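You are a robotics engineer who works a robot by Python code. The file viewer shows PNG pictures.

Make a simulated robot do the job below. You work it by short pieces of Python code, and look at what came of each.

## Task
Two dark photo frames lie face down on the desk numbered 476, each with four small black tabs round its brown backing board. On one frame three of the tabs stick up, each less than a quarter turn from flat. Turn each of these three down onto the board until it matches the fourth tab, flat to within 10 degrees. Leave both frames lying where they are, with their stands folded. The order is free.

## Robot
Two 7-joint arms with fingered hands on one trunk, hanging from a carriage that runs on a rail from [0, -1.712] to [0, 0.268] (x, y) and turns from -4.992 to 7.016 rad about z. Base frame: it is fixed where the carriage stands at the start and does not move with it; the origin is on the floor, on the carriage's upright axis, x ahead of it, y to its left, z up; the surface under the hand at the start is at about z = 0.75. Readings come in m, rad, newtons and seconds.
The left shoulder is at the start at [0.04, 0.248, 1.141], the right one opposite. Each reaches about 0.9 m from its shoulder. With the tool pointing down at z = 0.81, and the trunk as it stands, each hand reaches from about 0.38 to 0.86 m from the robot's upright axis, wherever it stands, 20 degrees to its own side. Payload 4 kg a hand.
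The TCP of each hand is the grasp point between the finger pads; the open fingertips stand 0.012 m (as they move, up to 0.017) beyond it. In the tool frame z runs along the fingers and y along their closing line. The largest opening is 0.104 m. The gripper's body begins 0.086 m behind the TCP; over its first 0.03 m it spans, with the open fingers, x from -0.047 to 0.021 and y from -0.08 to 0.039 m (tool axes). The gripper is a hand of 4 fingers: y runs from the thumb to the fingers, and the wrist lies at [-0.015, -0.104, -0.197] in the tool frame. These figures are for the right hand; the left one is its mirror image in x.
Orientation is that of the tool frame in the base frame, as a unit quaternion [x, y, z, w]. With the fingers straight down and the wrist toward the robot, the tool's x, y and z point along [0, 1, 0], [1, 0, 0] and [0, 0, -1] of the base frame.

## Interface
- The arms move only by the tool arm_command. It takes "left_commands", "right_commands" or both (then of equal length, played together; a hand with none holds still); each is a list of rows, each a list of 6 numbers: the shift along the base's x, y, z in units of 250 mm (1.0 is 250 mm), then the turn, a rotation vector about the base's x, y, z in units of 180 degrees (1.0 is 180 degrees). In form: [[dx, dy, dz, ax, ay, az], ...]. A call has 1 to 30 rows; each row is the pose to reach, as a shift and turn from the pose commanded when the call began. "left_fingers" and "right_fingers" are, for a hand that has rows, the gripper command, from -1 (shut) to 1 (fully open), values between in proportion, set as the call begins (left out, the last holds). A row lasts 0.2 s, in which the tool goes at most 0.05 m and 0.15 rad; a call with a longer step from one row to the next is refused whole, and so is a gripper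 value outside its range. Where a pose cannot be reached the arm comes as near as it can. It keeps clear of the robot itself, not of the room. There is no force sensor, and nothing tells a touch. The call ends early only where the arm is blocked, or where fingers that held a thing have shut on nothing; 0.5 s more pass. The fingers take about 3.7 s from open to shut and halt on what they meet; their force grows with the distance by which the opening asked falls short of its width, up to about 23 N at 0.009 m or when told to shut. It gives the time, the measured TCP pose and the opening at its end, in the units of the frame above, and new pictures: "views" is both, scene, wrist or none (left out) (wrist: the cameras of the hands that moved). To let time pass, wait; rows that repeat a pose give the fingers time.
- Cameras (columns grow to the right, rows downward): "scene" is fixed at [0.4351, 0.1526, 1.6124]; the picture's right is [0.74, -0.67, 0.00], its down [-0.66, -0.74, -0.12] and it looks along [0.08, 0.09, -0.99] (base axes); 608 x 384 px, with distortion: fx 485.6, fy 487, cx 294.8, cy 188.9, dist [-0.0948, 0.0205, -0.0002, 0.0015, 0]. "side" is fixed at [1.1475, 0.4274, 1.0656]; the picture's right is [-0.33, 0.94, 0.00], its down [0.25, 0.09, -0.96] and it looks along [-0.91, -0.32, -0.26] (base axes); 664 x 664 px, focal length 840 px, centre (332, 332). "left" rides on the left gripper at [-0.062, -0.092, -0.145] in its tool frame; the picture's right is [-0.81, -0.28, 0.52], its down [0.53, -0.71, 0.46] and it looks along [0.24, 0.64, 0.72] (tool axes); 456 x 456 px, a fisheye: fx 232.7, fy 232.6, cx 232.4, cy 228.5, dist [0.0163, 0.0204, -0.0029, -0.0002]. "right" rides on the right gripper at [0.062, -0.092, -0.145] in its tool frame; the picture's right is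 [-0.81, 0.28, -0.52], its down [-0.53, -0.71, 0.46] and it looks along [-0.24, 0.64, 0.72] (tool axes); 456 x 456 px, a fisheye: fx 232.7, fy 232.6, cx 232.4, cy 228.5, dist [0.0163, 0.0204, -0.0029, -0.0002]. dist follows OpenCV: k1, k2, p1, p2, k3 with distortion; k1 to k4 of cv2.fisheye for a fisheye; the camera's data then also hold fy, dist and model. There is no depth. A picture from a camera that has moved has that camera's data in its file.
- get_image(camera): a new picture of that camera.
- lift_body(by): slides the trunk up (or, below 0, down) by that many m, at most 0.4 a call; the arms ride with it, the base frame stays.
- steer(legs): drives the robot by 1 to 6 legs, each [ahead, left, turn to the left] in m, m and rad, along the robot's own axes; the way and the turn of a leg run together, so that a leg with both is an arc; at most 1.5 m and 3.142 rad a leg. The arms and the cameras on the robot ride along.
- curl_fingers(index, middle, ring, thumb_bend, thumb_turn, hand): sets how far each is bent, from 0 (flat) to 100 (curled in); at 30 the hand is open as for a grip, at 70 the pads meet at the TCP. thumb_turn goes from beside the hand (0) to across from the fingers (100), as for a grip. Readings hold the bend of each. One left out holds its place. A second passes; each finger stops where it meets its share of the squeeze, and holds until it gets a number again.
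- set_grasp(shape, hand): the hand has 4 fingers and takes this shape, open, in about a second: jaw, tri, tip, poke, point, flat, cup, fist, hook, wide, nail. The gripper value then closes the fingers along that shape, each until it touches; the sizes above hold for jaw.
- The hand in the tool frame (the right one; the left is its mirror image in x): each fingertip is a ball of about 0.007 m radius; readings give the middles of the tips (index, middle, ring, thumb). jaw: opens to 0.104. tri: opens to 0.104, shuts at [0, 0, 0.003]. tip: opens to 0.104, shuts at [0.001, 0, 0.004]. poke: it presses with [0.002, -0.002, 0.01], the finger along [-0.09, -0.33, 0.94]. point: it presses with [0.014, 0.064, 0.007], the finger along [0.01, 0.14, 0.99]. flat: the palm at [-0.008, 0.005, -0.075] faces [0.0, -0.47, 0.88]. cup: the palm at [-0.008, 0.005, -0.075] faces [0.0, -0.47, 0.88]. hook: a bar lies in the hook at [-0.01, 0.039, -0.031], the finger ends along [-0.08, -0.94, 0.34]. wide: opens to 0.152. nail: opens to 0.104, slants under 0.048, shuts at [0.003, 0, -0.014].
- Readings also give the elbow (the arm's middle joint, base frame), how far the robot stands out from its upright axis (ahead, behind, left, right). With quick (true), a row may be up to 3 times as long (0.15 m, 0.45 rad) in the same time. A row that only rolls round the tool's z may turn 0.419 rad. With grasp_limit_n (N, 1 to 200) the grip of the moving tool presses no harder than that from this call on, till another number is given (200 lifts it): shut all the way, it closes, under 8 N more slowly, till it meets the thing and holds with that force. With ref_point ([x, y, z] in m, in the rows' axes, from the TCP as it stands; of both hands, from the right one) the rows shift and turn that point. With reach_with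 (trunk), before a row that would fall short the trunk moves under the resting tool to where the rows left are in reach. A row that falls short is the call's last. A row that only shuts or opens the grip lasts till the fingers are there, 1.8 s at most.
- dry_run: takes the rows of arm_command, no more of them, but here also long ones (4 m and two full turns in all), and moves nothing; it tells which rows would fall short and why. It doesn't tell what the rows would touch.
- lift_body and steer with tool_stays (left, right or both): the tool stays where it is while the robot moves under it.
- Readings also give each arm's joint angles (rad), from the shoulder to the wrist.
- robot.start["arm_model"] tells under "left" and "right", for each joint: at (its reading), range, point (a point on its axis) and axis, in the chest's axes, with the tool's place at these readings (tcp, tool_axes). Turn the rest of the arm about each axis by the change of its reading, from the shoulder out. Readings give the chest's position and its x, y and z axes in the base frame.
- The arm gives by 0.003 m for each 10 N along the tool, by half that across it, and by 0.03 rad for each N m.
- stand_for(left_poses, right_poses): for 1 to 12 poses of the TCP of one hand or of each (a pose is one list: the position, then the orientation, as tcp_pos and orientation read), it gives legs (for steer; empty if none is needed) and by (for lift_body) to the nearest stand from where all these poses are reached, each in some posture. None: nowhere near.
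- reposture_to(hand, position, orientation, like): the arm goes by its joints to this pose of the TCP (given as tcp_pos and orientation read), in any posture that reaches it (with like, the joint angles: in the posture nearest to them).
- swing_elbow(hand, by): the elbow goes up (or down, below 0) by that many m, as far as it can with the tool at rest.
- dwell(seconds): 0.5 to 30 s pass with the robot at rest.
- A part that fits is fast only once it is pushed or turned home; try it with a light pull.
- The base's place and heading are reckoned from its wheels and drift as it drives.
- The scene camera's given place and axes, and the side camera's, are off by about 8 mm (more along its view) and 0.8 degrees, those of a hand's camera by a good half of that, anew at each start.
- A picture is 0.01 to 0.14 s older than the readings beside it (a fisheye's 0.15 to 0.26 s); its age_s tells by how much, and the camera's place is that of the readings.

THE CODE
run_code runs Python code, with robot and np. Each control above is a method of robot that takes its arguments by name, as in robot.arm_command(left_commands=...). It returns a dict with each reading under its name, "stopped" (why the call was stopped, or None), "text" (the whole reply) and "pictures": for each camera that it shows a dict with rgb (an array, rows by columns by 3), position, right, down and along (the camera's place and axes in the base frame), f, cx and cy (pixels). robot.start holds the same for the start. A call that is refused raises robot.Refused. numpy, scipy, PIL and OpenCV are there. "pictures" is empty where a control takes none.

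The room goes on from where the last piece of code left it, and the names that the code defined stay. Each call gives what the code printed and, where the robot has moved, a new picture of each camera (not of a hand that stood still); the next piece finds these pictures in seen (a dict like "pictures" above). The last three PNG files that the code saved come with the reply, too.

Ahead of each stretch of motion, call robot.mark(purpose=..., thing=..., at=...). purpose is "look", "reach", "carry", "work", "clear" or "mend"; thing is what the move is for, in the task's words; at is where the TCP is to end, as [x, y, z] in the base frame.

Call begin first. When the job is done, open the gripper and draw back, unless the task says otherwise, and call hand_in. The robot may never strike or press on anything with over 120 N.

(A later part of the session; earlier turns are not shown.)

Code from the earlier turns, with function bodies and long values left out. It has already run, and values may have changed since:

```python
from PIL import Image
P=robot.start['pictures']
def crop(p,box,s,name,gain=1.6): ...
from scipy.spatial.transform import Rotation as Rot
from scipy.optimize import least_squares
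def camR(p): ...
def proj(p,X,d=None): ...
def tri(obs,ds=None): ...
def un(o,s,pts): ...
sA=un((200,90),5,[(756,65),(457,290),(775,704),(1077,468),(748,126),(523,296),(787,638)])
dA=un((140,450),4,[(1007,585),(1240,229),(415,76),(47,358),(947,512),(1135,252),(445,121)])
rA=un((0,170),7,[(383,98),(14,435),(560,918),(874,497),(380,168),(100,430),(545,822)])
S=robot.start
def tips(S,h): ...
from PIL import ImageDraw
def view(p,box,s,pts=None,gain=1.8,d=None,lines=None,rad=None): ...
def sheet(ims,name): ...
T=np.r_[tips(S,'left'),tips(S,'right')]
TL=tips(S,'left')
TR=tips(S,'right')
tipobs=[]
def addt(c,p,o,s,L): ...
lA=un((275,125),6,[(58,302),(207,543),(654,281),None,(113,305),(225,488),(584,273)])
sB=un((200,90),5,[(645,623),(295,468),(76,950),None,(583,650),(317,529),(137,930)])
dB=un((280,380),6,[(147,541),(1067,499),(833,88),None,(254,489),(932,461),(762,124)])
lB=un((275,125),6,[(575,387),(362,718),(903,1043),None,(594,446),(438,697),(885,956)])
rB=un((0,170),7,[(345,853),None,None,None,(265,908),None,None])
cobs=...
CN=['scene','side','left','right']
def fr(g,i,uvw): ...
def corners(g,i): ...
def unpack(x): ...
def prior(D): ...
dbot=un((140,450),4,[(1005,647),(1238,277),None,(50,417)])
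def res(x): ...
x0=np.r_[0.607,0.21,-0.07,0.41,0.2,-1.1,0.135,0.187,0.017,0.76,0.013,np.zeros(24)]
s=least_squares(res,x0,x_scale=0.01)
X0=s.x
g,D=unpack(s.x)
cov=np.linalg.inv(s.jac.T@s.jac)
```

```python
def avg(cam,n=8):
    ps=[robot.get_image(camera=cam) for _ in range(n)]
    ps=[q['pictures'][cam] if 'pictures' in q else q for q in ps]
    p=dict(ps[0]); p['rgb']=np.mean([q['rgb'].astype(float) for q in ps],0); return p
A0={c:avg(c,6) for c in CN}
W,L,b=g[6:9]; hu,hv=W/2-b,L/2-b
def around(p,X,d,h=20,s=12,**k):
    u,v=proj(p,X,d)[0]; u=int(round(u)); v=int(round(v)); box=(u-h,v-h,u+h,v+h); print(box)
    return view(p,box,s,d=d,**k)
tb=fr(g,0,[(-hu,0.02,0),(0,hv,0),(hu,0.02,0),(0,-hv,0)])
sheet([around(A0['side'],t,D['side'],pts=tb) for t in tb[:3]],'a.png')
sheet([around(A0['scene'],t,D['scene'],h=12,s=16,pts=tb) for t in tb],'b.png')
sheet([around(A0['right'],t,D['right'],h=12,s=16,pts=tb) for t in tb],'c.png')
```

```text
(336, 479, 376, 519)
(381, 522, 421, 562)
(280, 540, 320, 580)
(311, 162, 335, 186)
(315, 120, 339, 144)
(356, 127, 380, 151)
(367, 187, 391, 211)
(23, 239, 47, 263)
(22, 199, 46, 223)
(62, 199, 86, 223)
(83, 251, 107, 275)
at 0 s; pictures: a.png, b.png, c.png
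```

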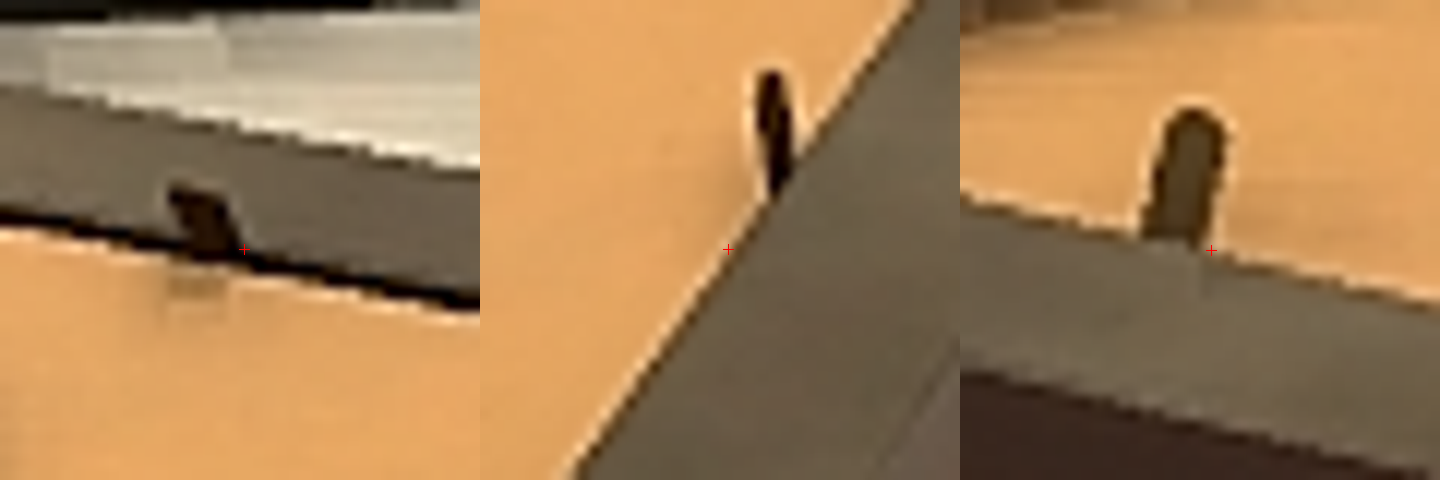

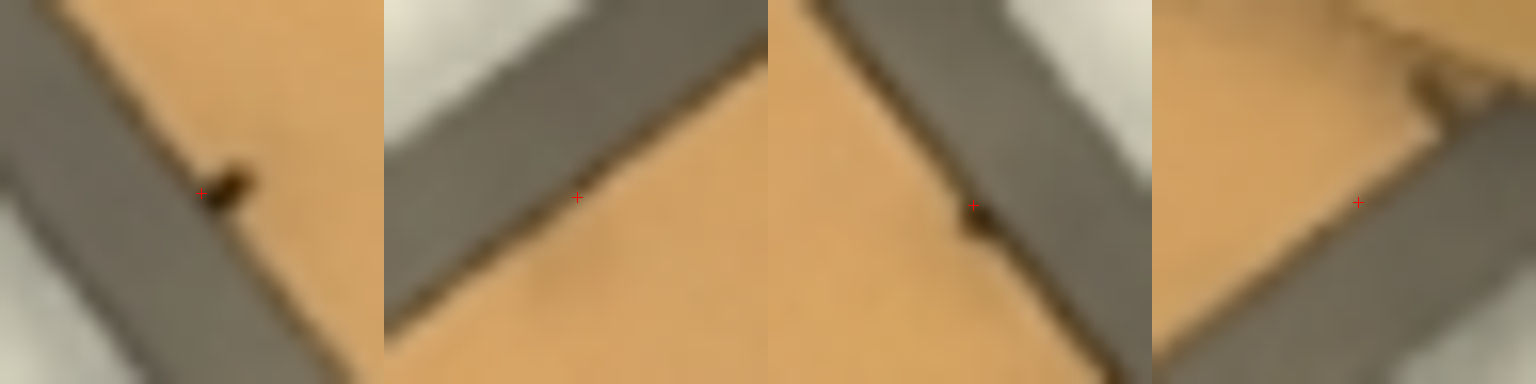

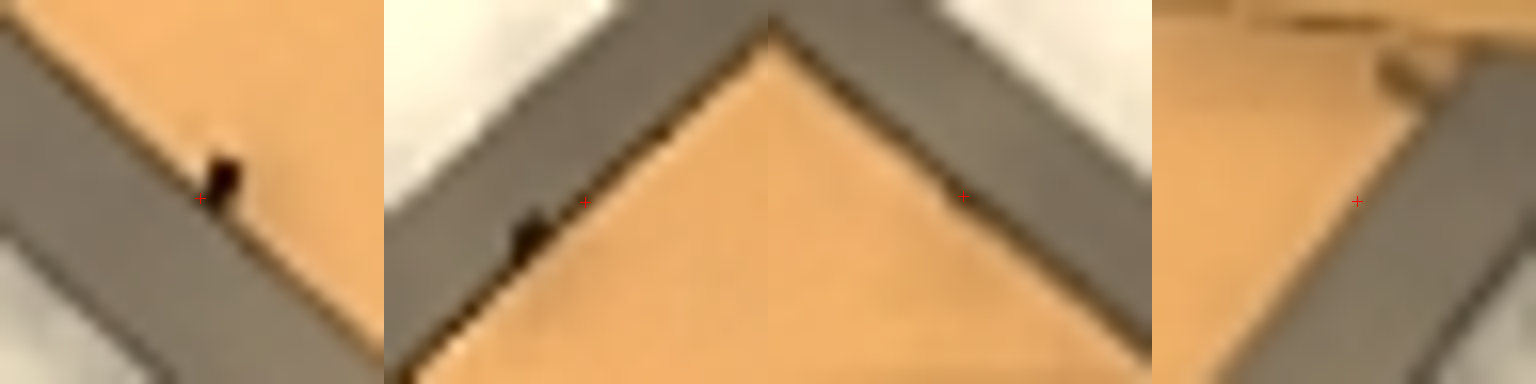

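```python
def ray(p,uv,d):
    # return two points on ray
    c=np.array(p['position'])+camR(p).T@d[:3]
    s=least_squares(lambda xy:proj(p,[xy[0],xy[1],0.76],d)[0]-np.array(uv),[0.6,0.2]); return c,np.r_[s.x,0.76]-c
def loc(g,i,X):
    x,y,a=g[3*i:3*i+3]; return Rot.from_euler('z',-a).apply(np.array(X)-[x,y,g[9]])
def onz(p,uv,d,z):
    c,r=ray(p,uv,d); return c+r*(z-c[2])/r[2]
# flat tabs on B
for q in un((280,380),6,[(222,332),(272,331),(862,332),(816,333),(645,450)]):
    print(loc(g,1,onz(P['side'],q,D['side'],g[9]-0.0012)))
print(hu,hv)
INW=np.array([(1,0,0),(0,-1,0),(-1,0,0)],float)
def tabpts(q,k,s):
    base=[np.array([-hu,q[0],-q[7]]),np.array([q[1],hv,-q[7]]),np.array([hu,q[2],-q[7]])][k]
    a=q[3+k]; return fr(g,0,base+s*(INW[k]*np.cos(a)+np.array([0,0,np.sin(a)])))
tobs=[('side',0,1,(336,479),12,(186,187)),('side',0,0,(336,479),12,(216,259)),('scene',0,1,(311,162),16,(250,175)),('right',0,1,(23,239),16,(228,158)),('right',0,.2,(23,239),16,(213,208)),
('side',1,1,(381,522),12,(291,70)),('side',1,.15,(381,522),12,(303,185)),('right',1,1,(22,199),16,(150,213)),('right',1,0.05,(22,199),16,(140,260)),
('side',2,1,(280,540),12,(237,108)),('side',2,.15,(280,540),12,(215,240)),('scene',2,1,(356,127),16,(195,228)),('left',0,1,(275,125),6,(358,384))]
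def r2(q):
    return np.r_[np.concatenate([proj(A0[c],tabpts(q,k,f*q[6]),D[c])[0]-un(o,s,[uv])[0] for c,k,f,o,s,uv in tobs]),(q[7]-0.0013)/0.001]
s2=least_squares(r2,[0.018,-0.008,0.018,0.9,1.2,1,0.009,0.0013],x_scale=[.001]*3+[.1]*3+[.001]*2); q0=s2.x
print(q0,np.degrees(q0[3:6]),s2.fun.round(1))
for k in range(3): print(tabpts(q0,k,0),tabpts(q0,k,q0[6]))
# stand outline
for a,bb in zip(un((200,90),5,[(733,339),(703,405),(988,360),(990,527)]),un((140,450),4,[(757,296),(745,230),(280,396),(182,258)])):
    X,r=tri([(P['scene'],a),(P['side'],bb)],[D['scene'],D['side']]); print(loc(g,0,X),r.round(1))
```

```text
[ 0.0513  0.0109 -0.0012]
[ 0.0433  0.0113 -0.0012]
[-0.0511  0.0213 -0.0012]
[-0.0437  0.0209 -0.0012]
[-0.0092  0.0649 -0.0012]
0.051263204613231715 0.07613553405437004
[ 0.0178 -0.0087  0.0174  1.0265  1.5233  1.1091  0.0088  0.0013] [58.8116 87.2758 63.5472] [ 0.2 -0.  -0.1  0.2 -0.  -0.   0.2 -0.1  0.4 -0.2  0.   0.1 -0.7 -0.1 -0.8  0.6  0.5 -0.1  0.2 -0.1  0.1 -0.2  0.4  0.2  0.1 -0.  -0. ]
[[0.5583 0.2322 0.7628]] [[0.5629 0.2319 0.7703]]
[[0.6048 0.2875 0.7628]] [[0.6048 0.287  0.7716]]
[[0.6606 0.2247 0.7628]] [[0.6567 0.225  0.7707]]
[-0.0013  0.0183  0.0024] [-0. -0. -0.  0.]
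[-0.0243  0.0056  0.0029] [ 0.2  0.1  0.1 -0. ]
[ 0.0668 -0.0436  0.0031] [0.6 0.2 0.2 0. ]
[ 0.0292 -0.0891  0.0031] [-0.3 -0.1 -0.1 -0. ]
at 0 s; pictures: none, as the robot has not moved
```

```python
robot.mark(purpose="reach",thing="first raised tab of the photo frame",at=[0.555,0.232,0.80])
R1=robot.set_grasp(shape="poke",hand="left"); print(R1['text'])
pl=avg('left',3); ps=avg('side',3); pc=avg('scene',3)
T=tips(R1,'left')
sheet([view(pl,(130,150,330,370),4,T,d=D['left']),view(ps,(544,40,664,230),5,T,d=D['side'])],'a.png')
view(pc,(40,60,200,200),6,T,d=D['scene']).save('b.png')
r=robot.dry_run(left_commands=[[(0.555-0.3668)/.25,(0.232-0.3983)/.25,(0.80-1.014)/.25,0,-20/180,0],[(0.67-0.3668)/.25,(0.225-0.3983)/.25,(0.772-1.014)/.25,0,-20/180,0]]); print(r)
```

```text
t: 1.6
left_tcp_pos: [0.3667, 0.3984, 1.0141]
left_orientation: [0.707, 0.707, 0.0, 0.0]
left_width: 0.0002
left_shape: poke
left_bend: [66.0, 92.0, 92.0, 100.0, 93.0]
left_fingertips: [[-0.0003, 0.0055, 0.0047], [0.0093, -0.0027, -0.0446], [0.0248, -0.0064, -0.0501], [-0.0126, 0.0004, -0.036]]
left_joint angles: [-0.099, 0.894, 0.682, 2.454, 1.122, -1.824, 0.372]
left_elbow: [0.0451, 0.5131, 0.9513]
right_tcp_pos: [0.5806, 0.0035, 1.0102]
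right_orientation: [0.707, 0.707, 0.0, 0.0]
right_width: 0.1035
right_shape: jaw
right_bend: [30.0, 30.0, 30.0, 30.0, 97.0]
right_fingertips: [[0.0059, 0.0579, 0.0028], [-0.0116, 0.06, 0.0032], [-0.0276, 0.0586, -0.0002], [0.0009, -0.0589, 0.0022]]
right_joint angles: [0.92, -0.066, -0.595, 1.665, 0.106, -1.927, 0.627]
right_elbow: [0.3144, -0.2098, 0.9672]
trunk travel left (down, up): [-0.263, 0.5]
robot x, y, heading: [0.0013, -0.0009, -0.001]
stands out: [0.657, 0.094, 0.592, 0.312]
chest position: [0.0012, -0.0002, 1.1407]
chest axes: [[1.0, 0.0, 0.0], [0.0, 1.0, 0.0], [0.0, 0.0, 1.0]]
{'stopped': None, 'text': 'every row is in reach\nleft fingertips at the last pose, as now bent (base frame): [[0.679, 0.225, 0.768], [0.652, 0.235, 0.812], [0.648, 0.251, 0.816], [0.66, 0.215, 0.805]]', 'every row is in reach': '', 'left fingertips at the last pose, as now bent (base frame)': [[0.679, 0.225, 0.768], [0.652, 0.235, 0.812], [0.648, 0.251, 0.816], [0.66, 0.215, 0.805]], 'pictures': {}}
at 2 s; pictures: scene, left, side, a.png, b.png
```

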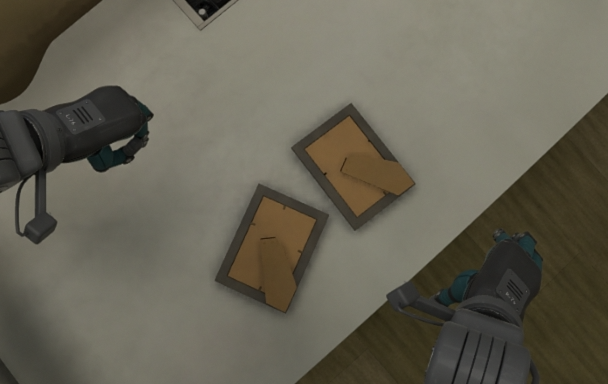

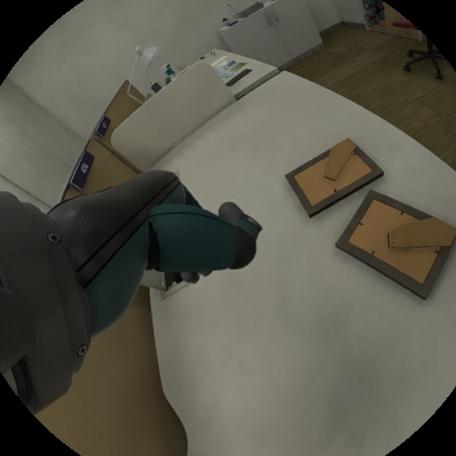

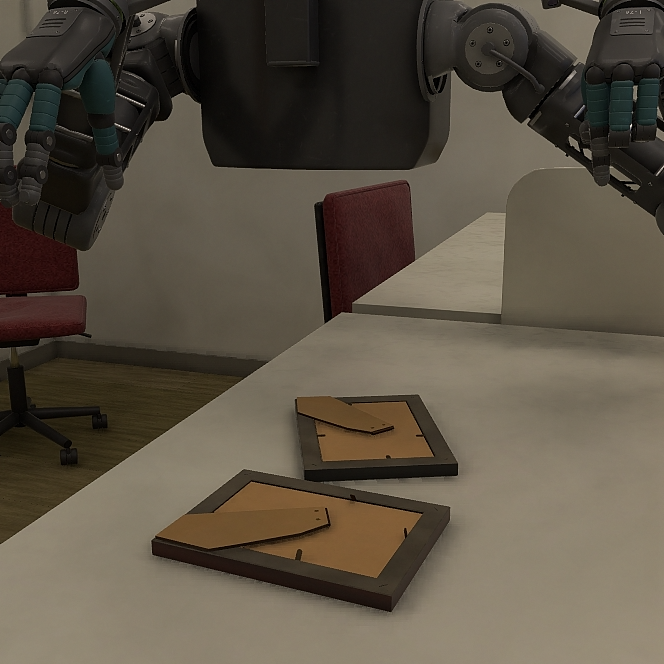

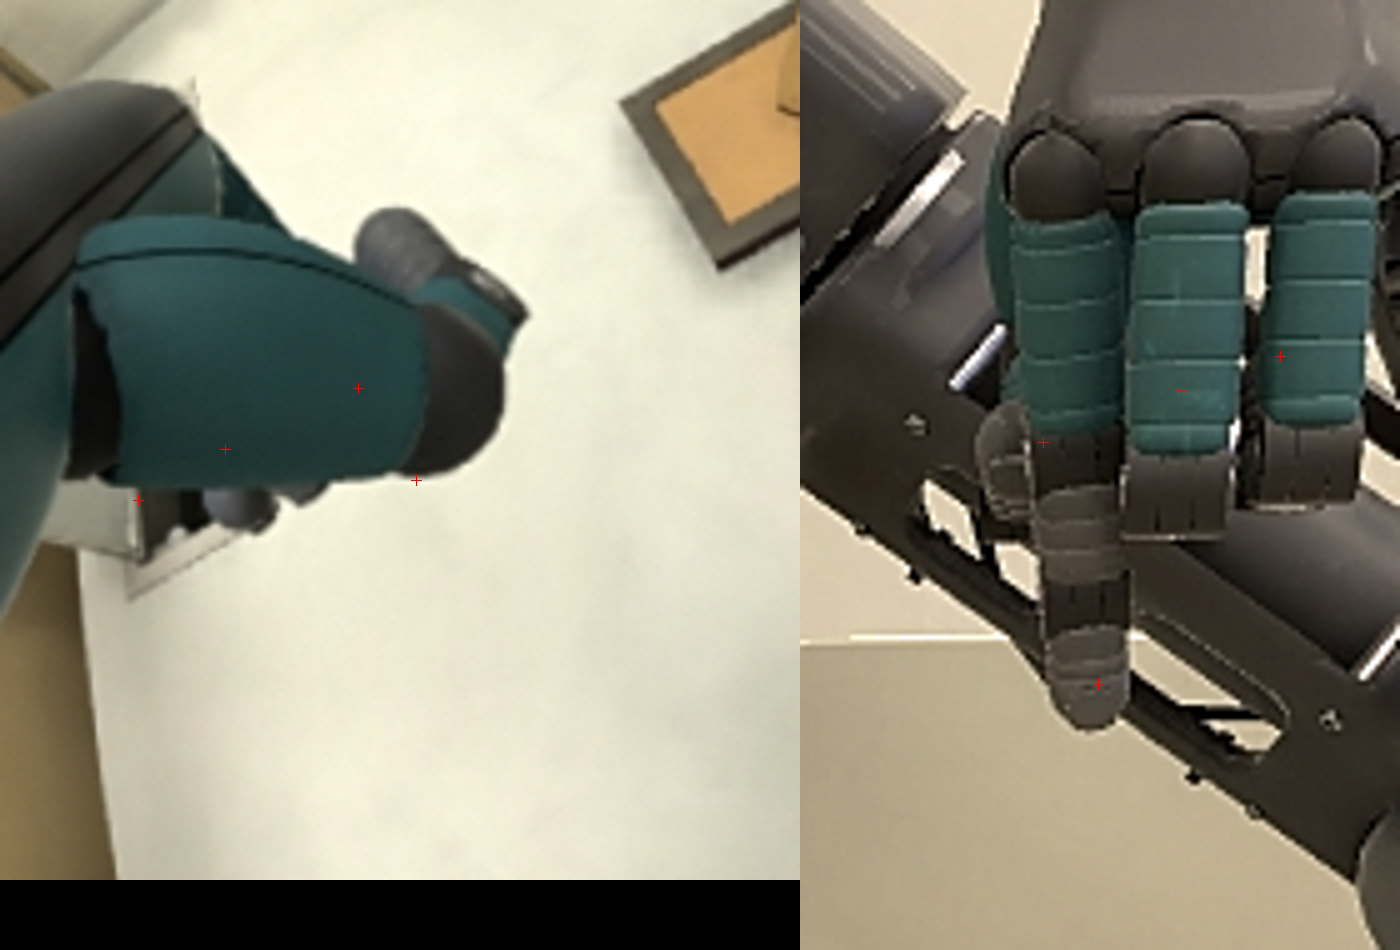

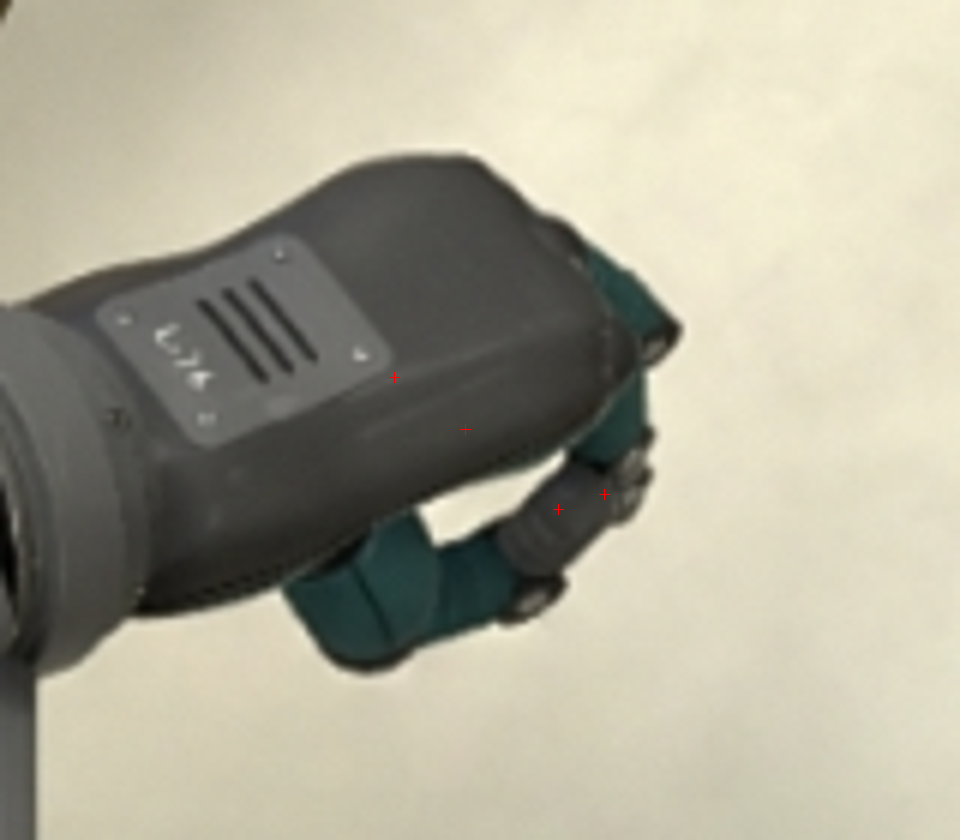

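```python
r=robot.get_image(camera='left'); print(r.keys()); print(r['text'])
pl=avg('left',3); ps=avg('side',3)
print({k:v for k,v in pl.items() if k!='rgb'})
print(proj(pl,T,D['left']))
sheet([view(pl,(130,150,330,370),4,T,d=D['left']),view(ps,(544,40,664,230),5,T,d=D['side'])],'a.png')
```

```text
dict_keys(['stopped', 'text', 'taken', 'pictures'])
taken
{'position': array([0.2768, 0.3366, 1.1586]), 'right': array([-0.2751, -0.8098, -0.5182]), 'down': array([-0.7123,  0.5337, -0.4558]), 'along': array([ 0.6457,  0.2437, -0.7237]), 'f': 232.7, 'cx': 232.4, 'cy': 228.5, 'fy': 232.6, 'dist': array([ 0.0163,  0.0204, -0.0029, -0.0002]), 'model': 'fisheye', 'age_s': 0.203}
[[233.7446 269.5734]
 [185.9802 261.9264]
 [164.0015 274.6839]
 [219.0011 246.5268]]
at 2 s; pictures: a.png
```

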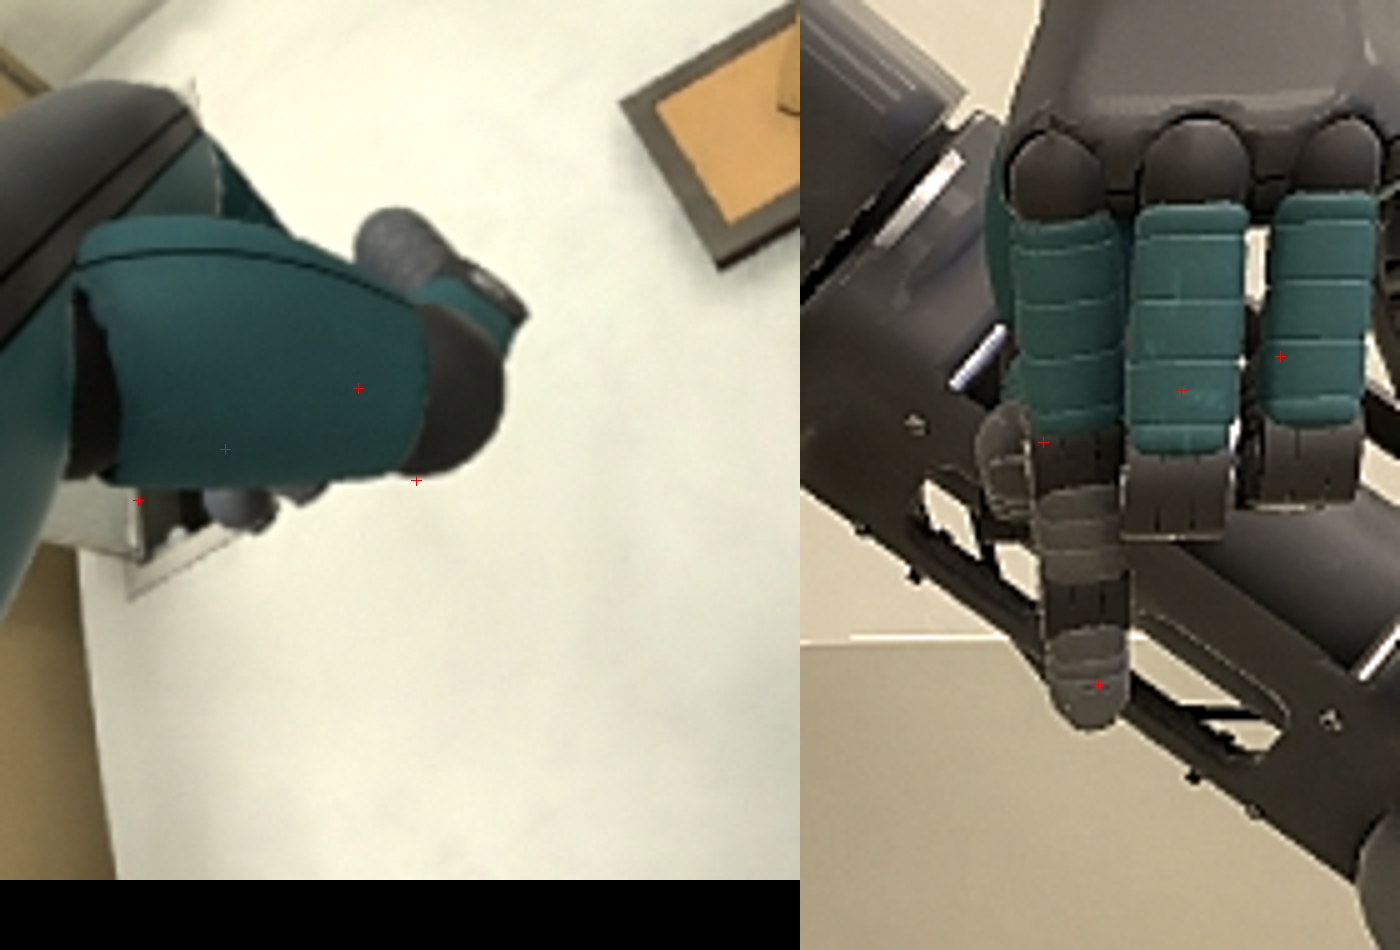

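```python
AM=S['arm_model']['left']
def fk(q,AM=AM,h='left'):
    R=np.eye(3); t=np.zeros(3); pts=[]
    for i in range(7):
        p=np.array(AM['point'][i]); a=np.array(AM['axis'][i]); pts.append(R@p+t)
        Ri=Rot.from_rotvec(a/np.linalg.norm(a)*(q[i]-AM['at'][i])).as_matrix()
        t=t+R@(p-Ri@p); R=R@Ri
    c=np.array(S['chest position'])
    return R@np.array(AM['tcp'])+t+c,R@np.array(AM['tool_axes']).T,np.array(pts)+c
Q0=Rot.from_quat([.7071,.7071,0,0]); QW=Rot.from_euler('y',-20,degrees=True)*Q0
q=np.array(AM['at']); p0=np.array(S['left_tcp_pos'])
for f in np.linspace(0.1,1,10):
    pt=p0+f*(np.array([0.556,0.232,0.772])-p0); Rt=Rot.from_euler('y',-20*f,degrees=True)*Q0; qq=q.copy()
    def rr(q):
        p,R,_=fk(q); return np.r_[(p-pt)*1000,(Rot.from_matrix(R)*Rt.inv()).as_rotvec()*300,q-qq]
    q=least_squares(rr,q).x; print(q.round(2),fk(q)[2][3].round(3))
```

```text
[-0.13  0.87  0.59  2.48  1.02 -1.73  0.39] [0.041 0.507 0.942]
[-0.15  0.85  0.48  2.48  0.9  -1.63  0.42] [0.038 0.501 0.936]
[-0.15  0.83  0.36  2.47  0.78 -1.54  0.45] [0.039 0.496 0.929]
[-0.13  0.81  0.23  2.44  0.66 -1.45  0.47] [0.042 0.488 0.92 ]
[-0.11  0.77  0.11  2.4   0.53 -1.38  0.49] [0.046 0.477 0.909]
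[-0.08  0.73 -0.    2.35  0.42 -1.3   0.51] [0.052 0.463 0.896]
[-0.06  0.67 -0.1   2.28  0.3  -1.22  0.52] [0.057 0.447 0.883]
[-0.03  0.61 -0.18  2.2   0.2  -1.14  0.53] [0.063 0.429 0.871]
[-0.01  0.55 -0.24  2.12  0.1  -1.06  0.54] [0.069 0.41  0.859]
[ 0.02  0.48 -0.3   2.02  0.01 -0.97  0.55] [0.076 0.39  0.849]
at 2 s; pictures: none, as the robot has not moved
```

```python
for tilt,yaw in [(20,0),(10,0),(20,-25),(15,-25),(10,-25),(15,-45),(20,-45),(20,-60)]:
    q=np.array(AM['at']); rv=(Rot.from_euler('z',yaw,degrees=True)*Rot.from_euler('y',-tilt,degrees=True)).as_rotvec()
    for f in np.linspace(0.1,1,10):
        pt=p0+f*(np.array([0.556,0.232,0.772])-p0); Rt=Rot.from_rotvec(rv*f)*Q0; qq=q.copy()
        q=least_squares(rr,q).x
    print(tilt,yaw,q.round(2),fk(q)[2][3].round(3))
```

```text
20 0 [ 0.02  0.48 -0.3   2.02  0.01 -0.97  0.55] [0.076 0.39  0.849]
10 0 [ 0.16  0.54 -0.37  1.98  0.18 -1.17  0.56] [0.115 0.407 0.866]
20 -25 [ 0.03  0.57 -0.18  1.93  0.68 -0.81 -0.12] [0.079 0.419 0.866]
15 -25 [ 0.09  0.59 -0.22  1.92  0.67 -0.92 -0.07] [0.096 0.422 0.871]
10 -25 [ 0.16  0.6  -0.27  1.9   0.67 -1.02 -0.03] [0.114 0.425 0.877]
15 -45 [ 0.17  0.58 -0.17  1.77  1.1  -1.03 -0.61] [0.119 0.421 0.876]
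20 -45 [ 0.12  0.55 -0.12  1.77  1.16 -0.97 -0.7 ] [0.105 0.415 0.868]
20 -60 [ 0.24  0.51 -0.1   1.61  1.35 -1.2  -1.01] [0.137 0.405 0.872]
at 2 s; pictures: none, as the robot has not moved
```

```python
QW=Rot.from_euler('z',-25,degrees=True)*Rot.from_euler('y',-20,degrees=True)*Q0
off=np.array([0,0.002,0.004])
ball=np.array([0.556,0.2324,0.794]); tgt=ball-QW.apply(off)
rv=(QW*Q0.inv()).as_rotvec()
n=13; f=(1-np.cos(np.pi*np.arange(1,n+1)/n))/2
rows=[]
for a in f:
    d=tgt-p0; ah=1-(1-a)**1.3
    rows.append([d[0]*ah/.25,d[1]*ah/.25,d[2]*a/.25,*(rv*ah/np.pi)])
robot.mark(purpose="reach",thing="first raised tab of the photo frame",at=tgt.tolist())
R2=robot.arm_command(left_commands=rows); print(R2['text']); cmd=tgt.copy()
def snap(): return {c:avg(c,4) for c in CN}
A2=snap(); T=tips(R2,'left'); print(T)
def model(g=None,q=None):
    g=globals()['g'] if g is None else g; q=q0 if q is None else q
    C=corners(g,0); Ls=[]
    for o in (0,4):
        for i in range(4): Ls.append(np.linspace(C[o+i],C[o+(i+1)%4],12))
    return Ls
view(A2['side'],(280,380,460,580),6,T,d=D['side']).save('a.png')
view(A2['left'],(130,130,400,400),4,T,d=D['left'],lines=model()).save('b.png')
view(A2['right'],(0,170,140,320),7,T,d=D['right']).save('c.png')
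```

```text
t: 4.6
left_tcp_pos: [0.5545, 0.2356, 0.7968]
left_orientation: [0.83, 0.529, 0.095, 0.146]
left_width: 0.0002
left_shape: poke
left_bend: [71.0, 93.0, 95.0, 100.0, 100.0]
left_fingertips: [[-0.0027, 0.0008, 0.0036], [0.0093, -0.0036, -0.0471], [0.0254, -0.007, -0.055], [-0.0075, -0.003, -0.0413]]
left_joint angles: [0.072, 0.698, -0.244, 1.977, 0.698, -0.799, 0.017]
left_elbow: [0.0894, 0.4503, 0.89]
right_tcp_pos: [0.5807, 0.0036, 1.0102]
right_orientation: [0.707, 0.707, 0.0, 0.0]
right_width: 0.1035
right_shape: jaw
right_bend: [30.0, 30.0, 30.0, 30.0, 97.0]
right_fingertips: [[0.0059, 0.0579, 0.0028], [-0.0116, 0.06, 0.0032], [-0.0276, 0.0586, -0.0002], [0.0009, -0.0589, 0.0022]]
right_joint angles: [0.92, -0.066, -0.595, 1.665, 0.106, -1.929, 0.627]
right_elbow: [0.3144, -0.2098, 0.9672]
left joints allow a turn about the tool's z of: [3.316, -1.571]
trunk travel left (down, up): [-0.263, 0.5]
robot x, y, heading: [0.0013, -0.0009, -0.001]
stands out: [0.657, 0.094, 0.532, 0.312]
chest position: [0.0012, -0.0001, 1.1405]
chest axes: [[1.0, 0.0, 0.0], [0.0, 1.0, 0.0001], [0.0, -0.0001, 1.0]]
[[0.5552 0.2323 0.7937]
 [0.5406 0.2521 0.8398]
 [0.5421 0.2692 0.8461]
 [0.5359 0.2359 0.8345]]
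at 5 s; pictures: scene, left, side, a.png, b.png, c.png
```

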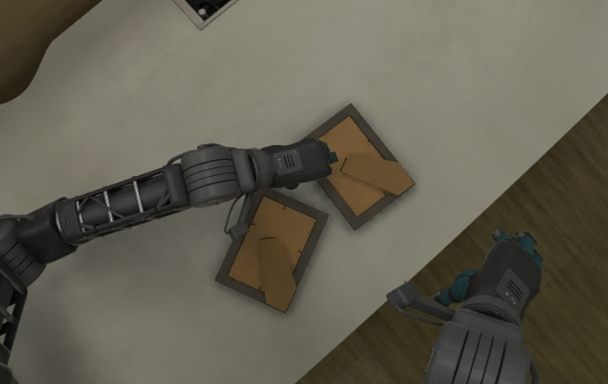

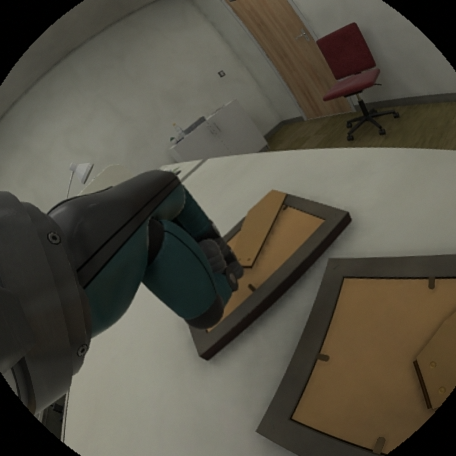

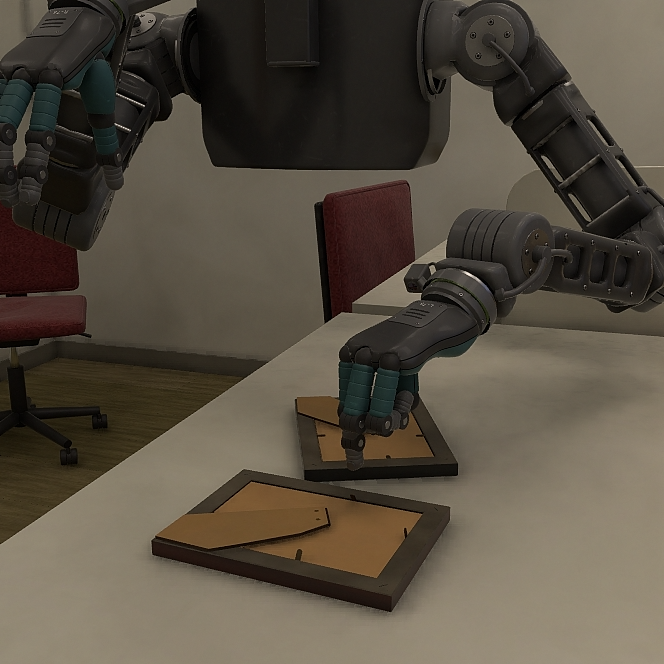

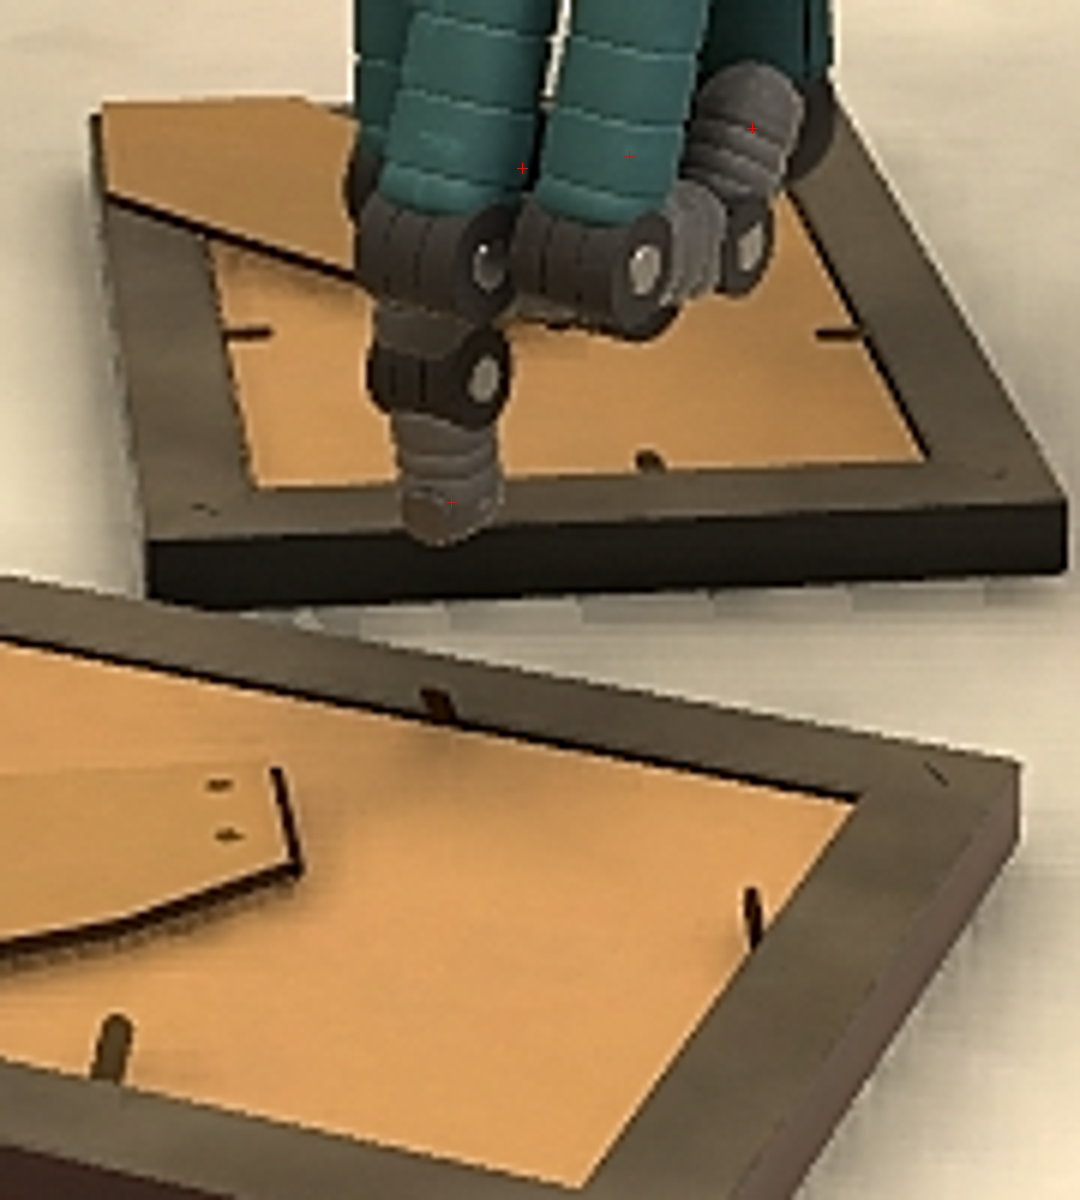

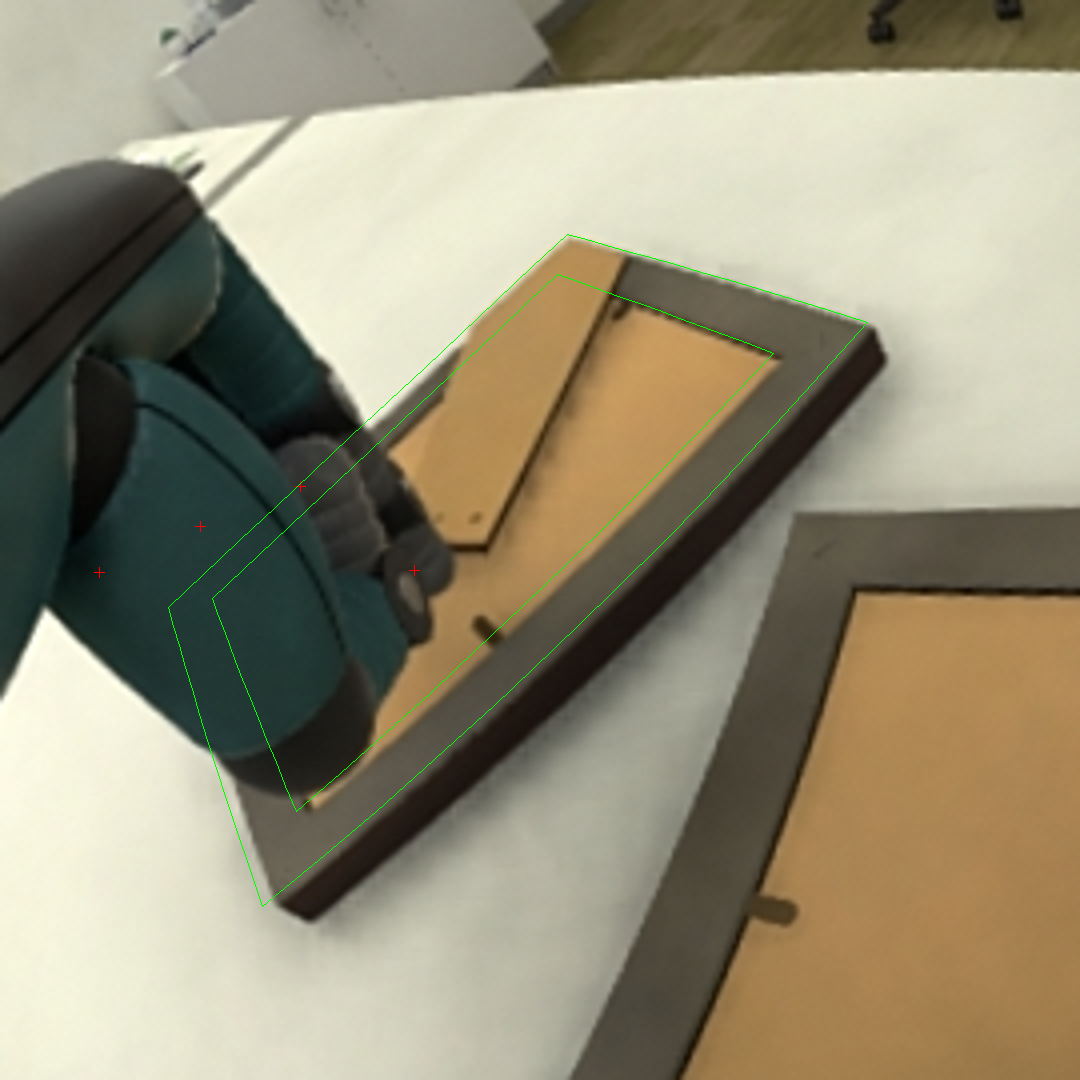

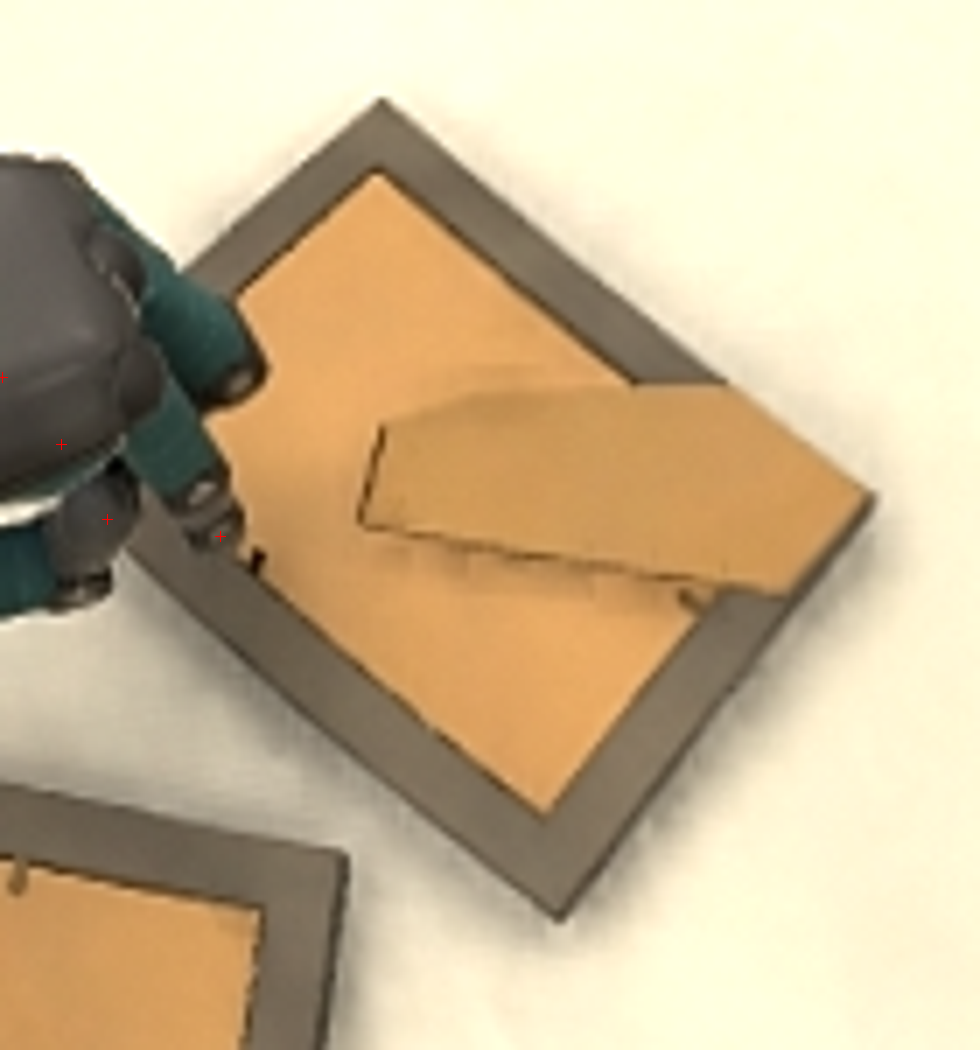

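```python
sheet([view(A2['left'],b_,10,gain=2.2) for b_ in [(180,320,230,370),(310,195,360,245),(315,245,365,295)]],'a.png')
sheet([view(A2['left'],b_,10,gain=2.2) for b_ in [(248,395,308,445),(215,255,275,305)]],'b.png')
```

```text
at 5 s; pictures: a.png, b.png
```

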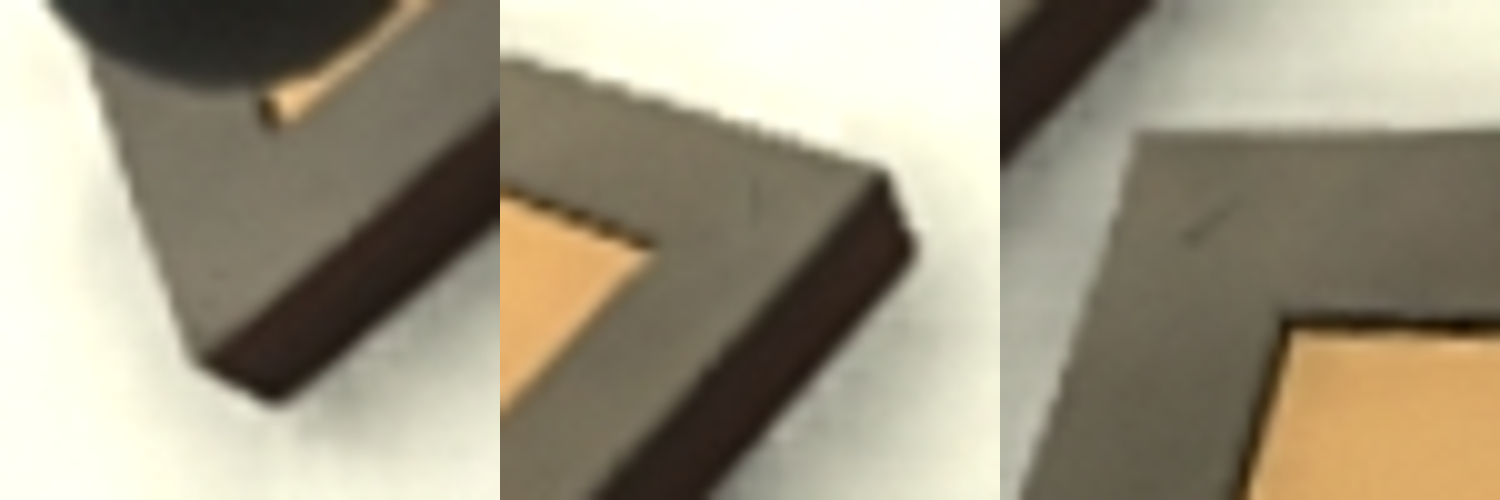

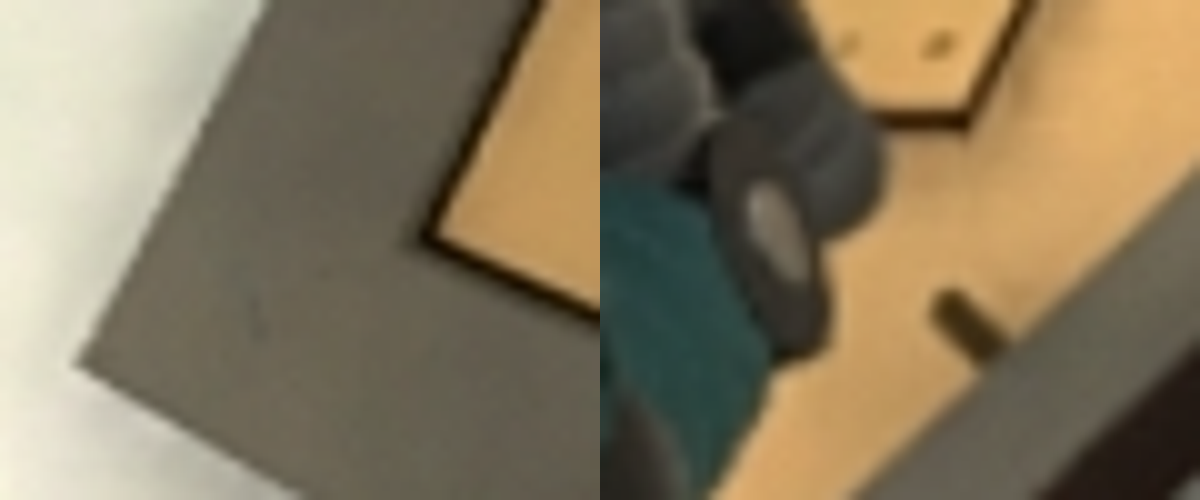

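```python
u1=lambda o,q,s=10:un(o,s,[q])[0]
cobs+= [('left',A2['left'],0,[None,u1((180,320),(194,362)),u1((310,195),(386,169)),None,None,u1((180,320),(268,135)),u1((310,195),(168,243))]),
        ('left',A2['left'],1,[u1((315,245),(136,131)),u1((248,395),(73,364)),None,None,u1((315,245),(280,314)),u1((248,395),(417,241)),None])]
addt('side',A2['side'],(280,380),6,[(T[0],(451,492),1.0)])
addt('left',A2['left'],(215,255),10,[(T[0],(200,160),1.0)])
s=least_squares(res,X0,x_scale=0.01); X0=s.x; g,D=unpack(s.x)
cov=np.linalg.inv(s.jac.T@s.jac)
print(g,np.sqrt(np.diag(cov))[:11]); print(D); print(s.fun.round(1))
W,L,b=g[6:9]; hu,hv=W/2-b,L/2-b
A0['left2']=A2['left']; D['left2']=D['left']
tobs+=[('left2',0,1,(215,255),10,(335,293)),('left2',0,.15,(215,255),10,(398,358))]
s2=least_squares(r2,q0,x_scale=[.001]*3+[.1]*3+[.001]*2); q0=s2.x
print(q0,np.degrees(q0[3:6]),s2.fun.round(1))
for k in range(3): print(tabpts(q0,k,0),tabpts(q0,k,q0[6]))
for q in un((130,130),4,[(748,905),(798,913),(775,897),(772,923)]): print(loc(g,1,onz(A2['left'],q,D['left'],g[9]-0.0012)))
```

```text
[ 0.6074  0.2102 -0.0704  0.4042  0.196  -1.1393  0.1361  0.1863  0.0166  0.7623  0.0111] [0.0006 0.0004 0.0024 0.0006 0.0004 0.0024 0.0003 0.0003 0.0001 0.0005 0.0004]
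{'scene': array([-0.0041, -0.0021, -0.0023, -0.0114,  0.0104,  0.0118]), 'side': array([-0.0011, -0.0021, -0.0001, -0.0048,  0.0051, -0.0046]), 'left': array([-0.0006, -0.0008, -0.0036,  0.0029, -0.    , -0.0005]), 'right': array([ 0.0034, -0.0019, -0.0064,  0.0054,  0.0023,  0.0089])}
[-0.8 -0.4 -0.3 -1.3  1.2  1.3 -0.2 -0.4 -0.  -0.5  0.6 -0.5 -0.2 -0.3 -0.8  0.6 -0.  -0.1  1.2 -0.7 -1.5  1.1  0.5  1.8  0.6  0.1 -0.9  0.4  0.1
  0.6  0.1  0.3  0.4 -0.3  1.1 -0.   1.8 -0.   0.9 -1.3  0.3  0.4  1.1 -0.7 -0.8 -2.1  0.7  0.   0.5  0.   0.5 -1.   0.3 -0.9 -0.3 -1.5  0.5 -0.8
  0.4  0.5 -0.4  1.1 -0.3  0.3 -0.2 -0.9  0.8  0.  -0.1  0.7 -0.6  0.2 -0.7 -0.2 -0.6 -0.   0.1  0.3  0.2  0.4  0.4  1.3 -0.3  0.1 -0.5 -0.9  0.
 -0.9  0.2 -0.1 -0.   0.  -0.1  0.8 -0.2 -0.   0.  -0.3 -0.1 -0.1  0.6  0.2 -0.8  0.6  0.4  0.2 -0.5  0.5  0.3 -0.4  2.1  0.5  0.8  0.3  0.2 -0.3
 -0.9  0.9  0.7 -0.9  0.6 -0.1 -0.2 -0.7  0.3 -0.2  0.1  0.9 -0.3  0.3 -0.4  0.2  0.5  0.2 -1.2 -0.6 -0.2  0.  -0.2  1.2 -0.9 -0.1  0.2 -0.4  0.3
 -0.2  0.1 -1.1 -0.8  0.4 -0.8  0.6 -0.8  1.   0.1 -1.   0.6 -0.6 -2.5 -0.9  0.4  0.5  0.7 -0.1  0.6  0.1 -0.8  0.5  0.  -0.5  0.2  1.3  0.5 -0.7]
[ 0.0179 -0.0088  0.0175  1.022   1.5159  1.1161  0.009   0.0014] [58.5581 86.8533 63.948 ] [ 0.2  0.  -0.1  0.3 -0.1  0.   0.2  0.   0.4 -0.1  0.   0.1 -0.6 -0.  -0.8  0.6  0.5 -0.1  0.2 -0.1  0.1 -0.   0.4  0.2  0.3  0.1 -0.1 -0.  -0.6
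 -0.5  0.1]
[[0.5573 0.2317 0.7609]] [[0.5619 0.2313 0.7686]]
[[0.6039 0.2872 0.7609]] [[0.6039 0.2867 0.7699]]
[[0.6599 0.2241 0.7609]] [[0.656  0.2244 0.769 ]]
[-0.0088  0.0772 -0.0012]
[-0.0081  0.0686 -0.0012]
[-0.0065  0.0732 -0.0012]
[-0.0106  0.0721 -0.0012]
at 5 s; pictures: none, as the robot has not moved
```

```python
off=np.array(R2['left_fingertips'][0]); OFF=QW.apply(off)
print(cmd,R2['left_tcp_pos'])
def bp(k,s,z,t=0):
    h=tabpts(q0,k,0)[0]; d=Rot.from_euler('z',g[2]).apply(INW[k]); p=h+d*s/1000+np.cross([0,0,1],d)*t/1000; p[2]=z; return p
def go(balls,purpose,thing):
    global cmd
    P_=[np.array(b_)-OFF for b_ in balls]
    robot.mark(purpose=purpose,thing=thing,at=P_[-1].tolist())
    r=robot.arm_command(left_commands=[[*((p-cmd)/.25),0,0,0] for p in P_]); cmd=P_[-1].copy()
    print('stopped',r['stopped'],'t',r['t']); print('cmd',cmd,'tcp',r['left_tcp_pos'],r['left_orientation'],'bend',r['left_bend'],'tip',r['left_fingertips'][0])
    print('ball',tips(r,'left')[0],'aim',balls[-1],'elbow',r['left_elbow']); return r
def show(r,k):
    A=snap(); T=tips(r,'left')[:1]; h=tabpts(q0,k,0)[0]
    sheet([around(A['side'],h,D['side'],h=45,s=8,pts=T),around(A['left'],h,D['left'],h=45,s=8,pts=T)],'a.png')
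    sheet([view(A['side'],(140,440,460,620),3,d=D['side'],lines=model()),view(A['right'],(0,170,140,320),4,T,d=D['right'],lines=model())],'b.png')
    return A
path=[(-0.5,.786),(1,.779),(2.2,.7752),(4.2,.7730),(5.7,.7708),(6.5,.7685),(6.6,.7667)]
R3=go([bp(0,*p) for p in path],"work","first raised tab of the photo frame"); A3=show(R3,0)
```

```text
[0.5531 0.2338 0.7971] [0.5545, 0.2356, 0.7968]
stopped None t 6.5
cmd [0.5632 0.2345 0.7698] tcp [0.5651, 0.2356, 0.7718] [0.83, 0.53, 0.095, 0.148] bend [71.0, 93.0, 95.0, 100.0, 100.0] tip [-0.0014, 0.0001, 0.0031]
ball [0.5656 0.2338 0.7689] aim [0.5638 0.2312 0.7667] elbow [0.0908, 0.4461, 0.8856]
(308, 455, 398, 545)
(202, 236, 292, 326)
at 8 s; pictures: scene, left, side, a.png, b.png
```

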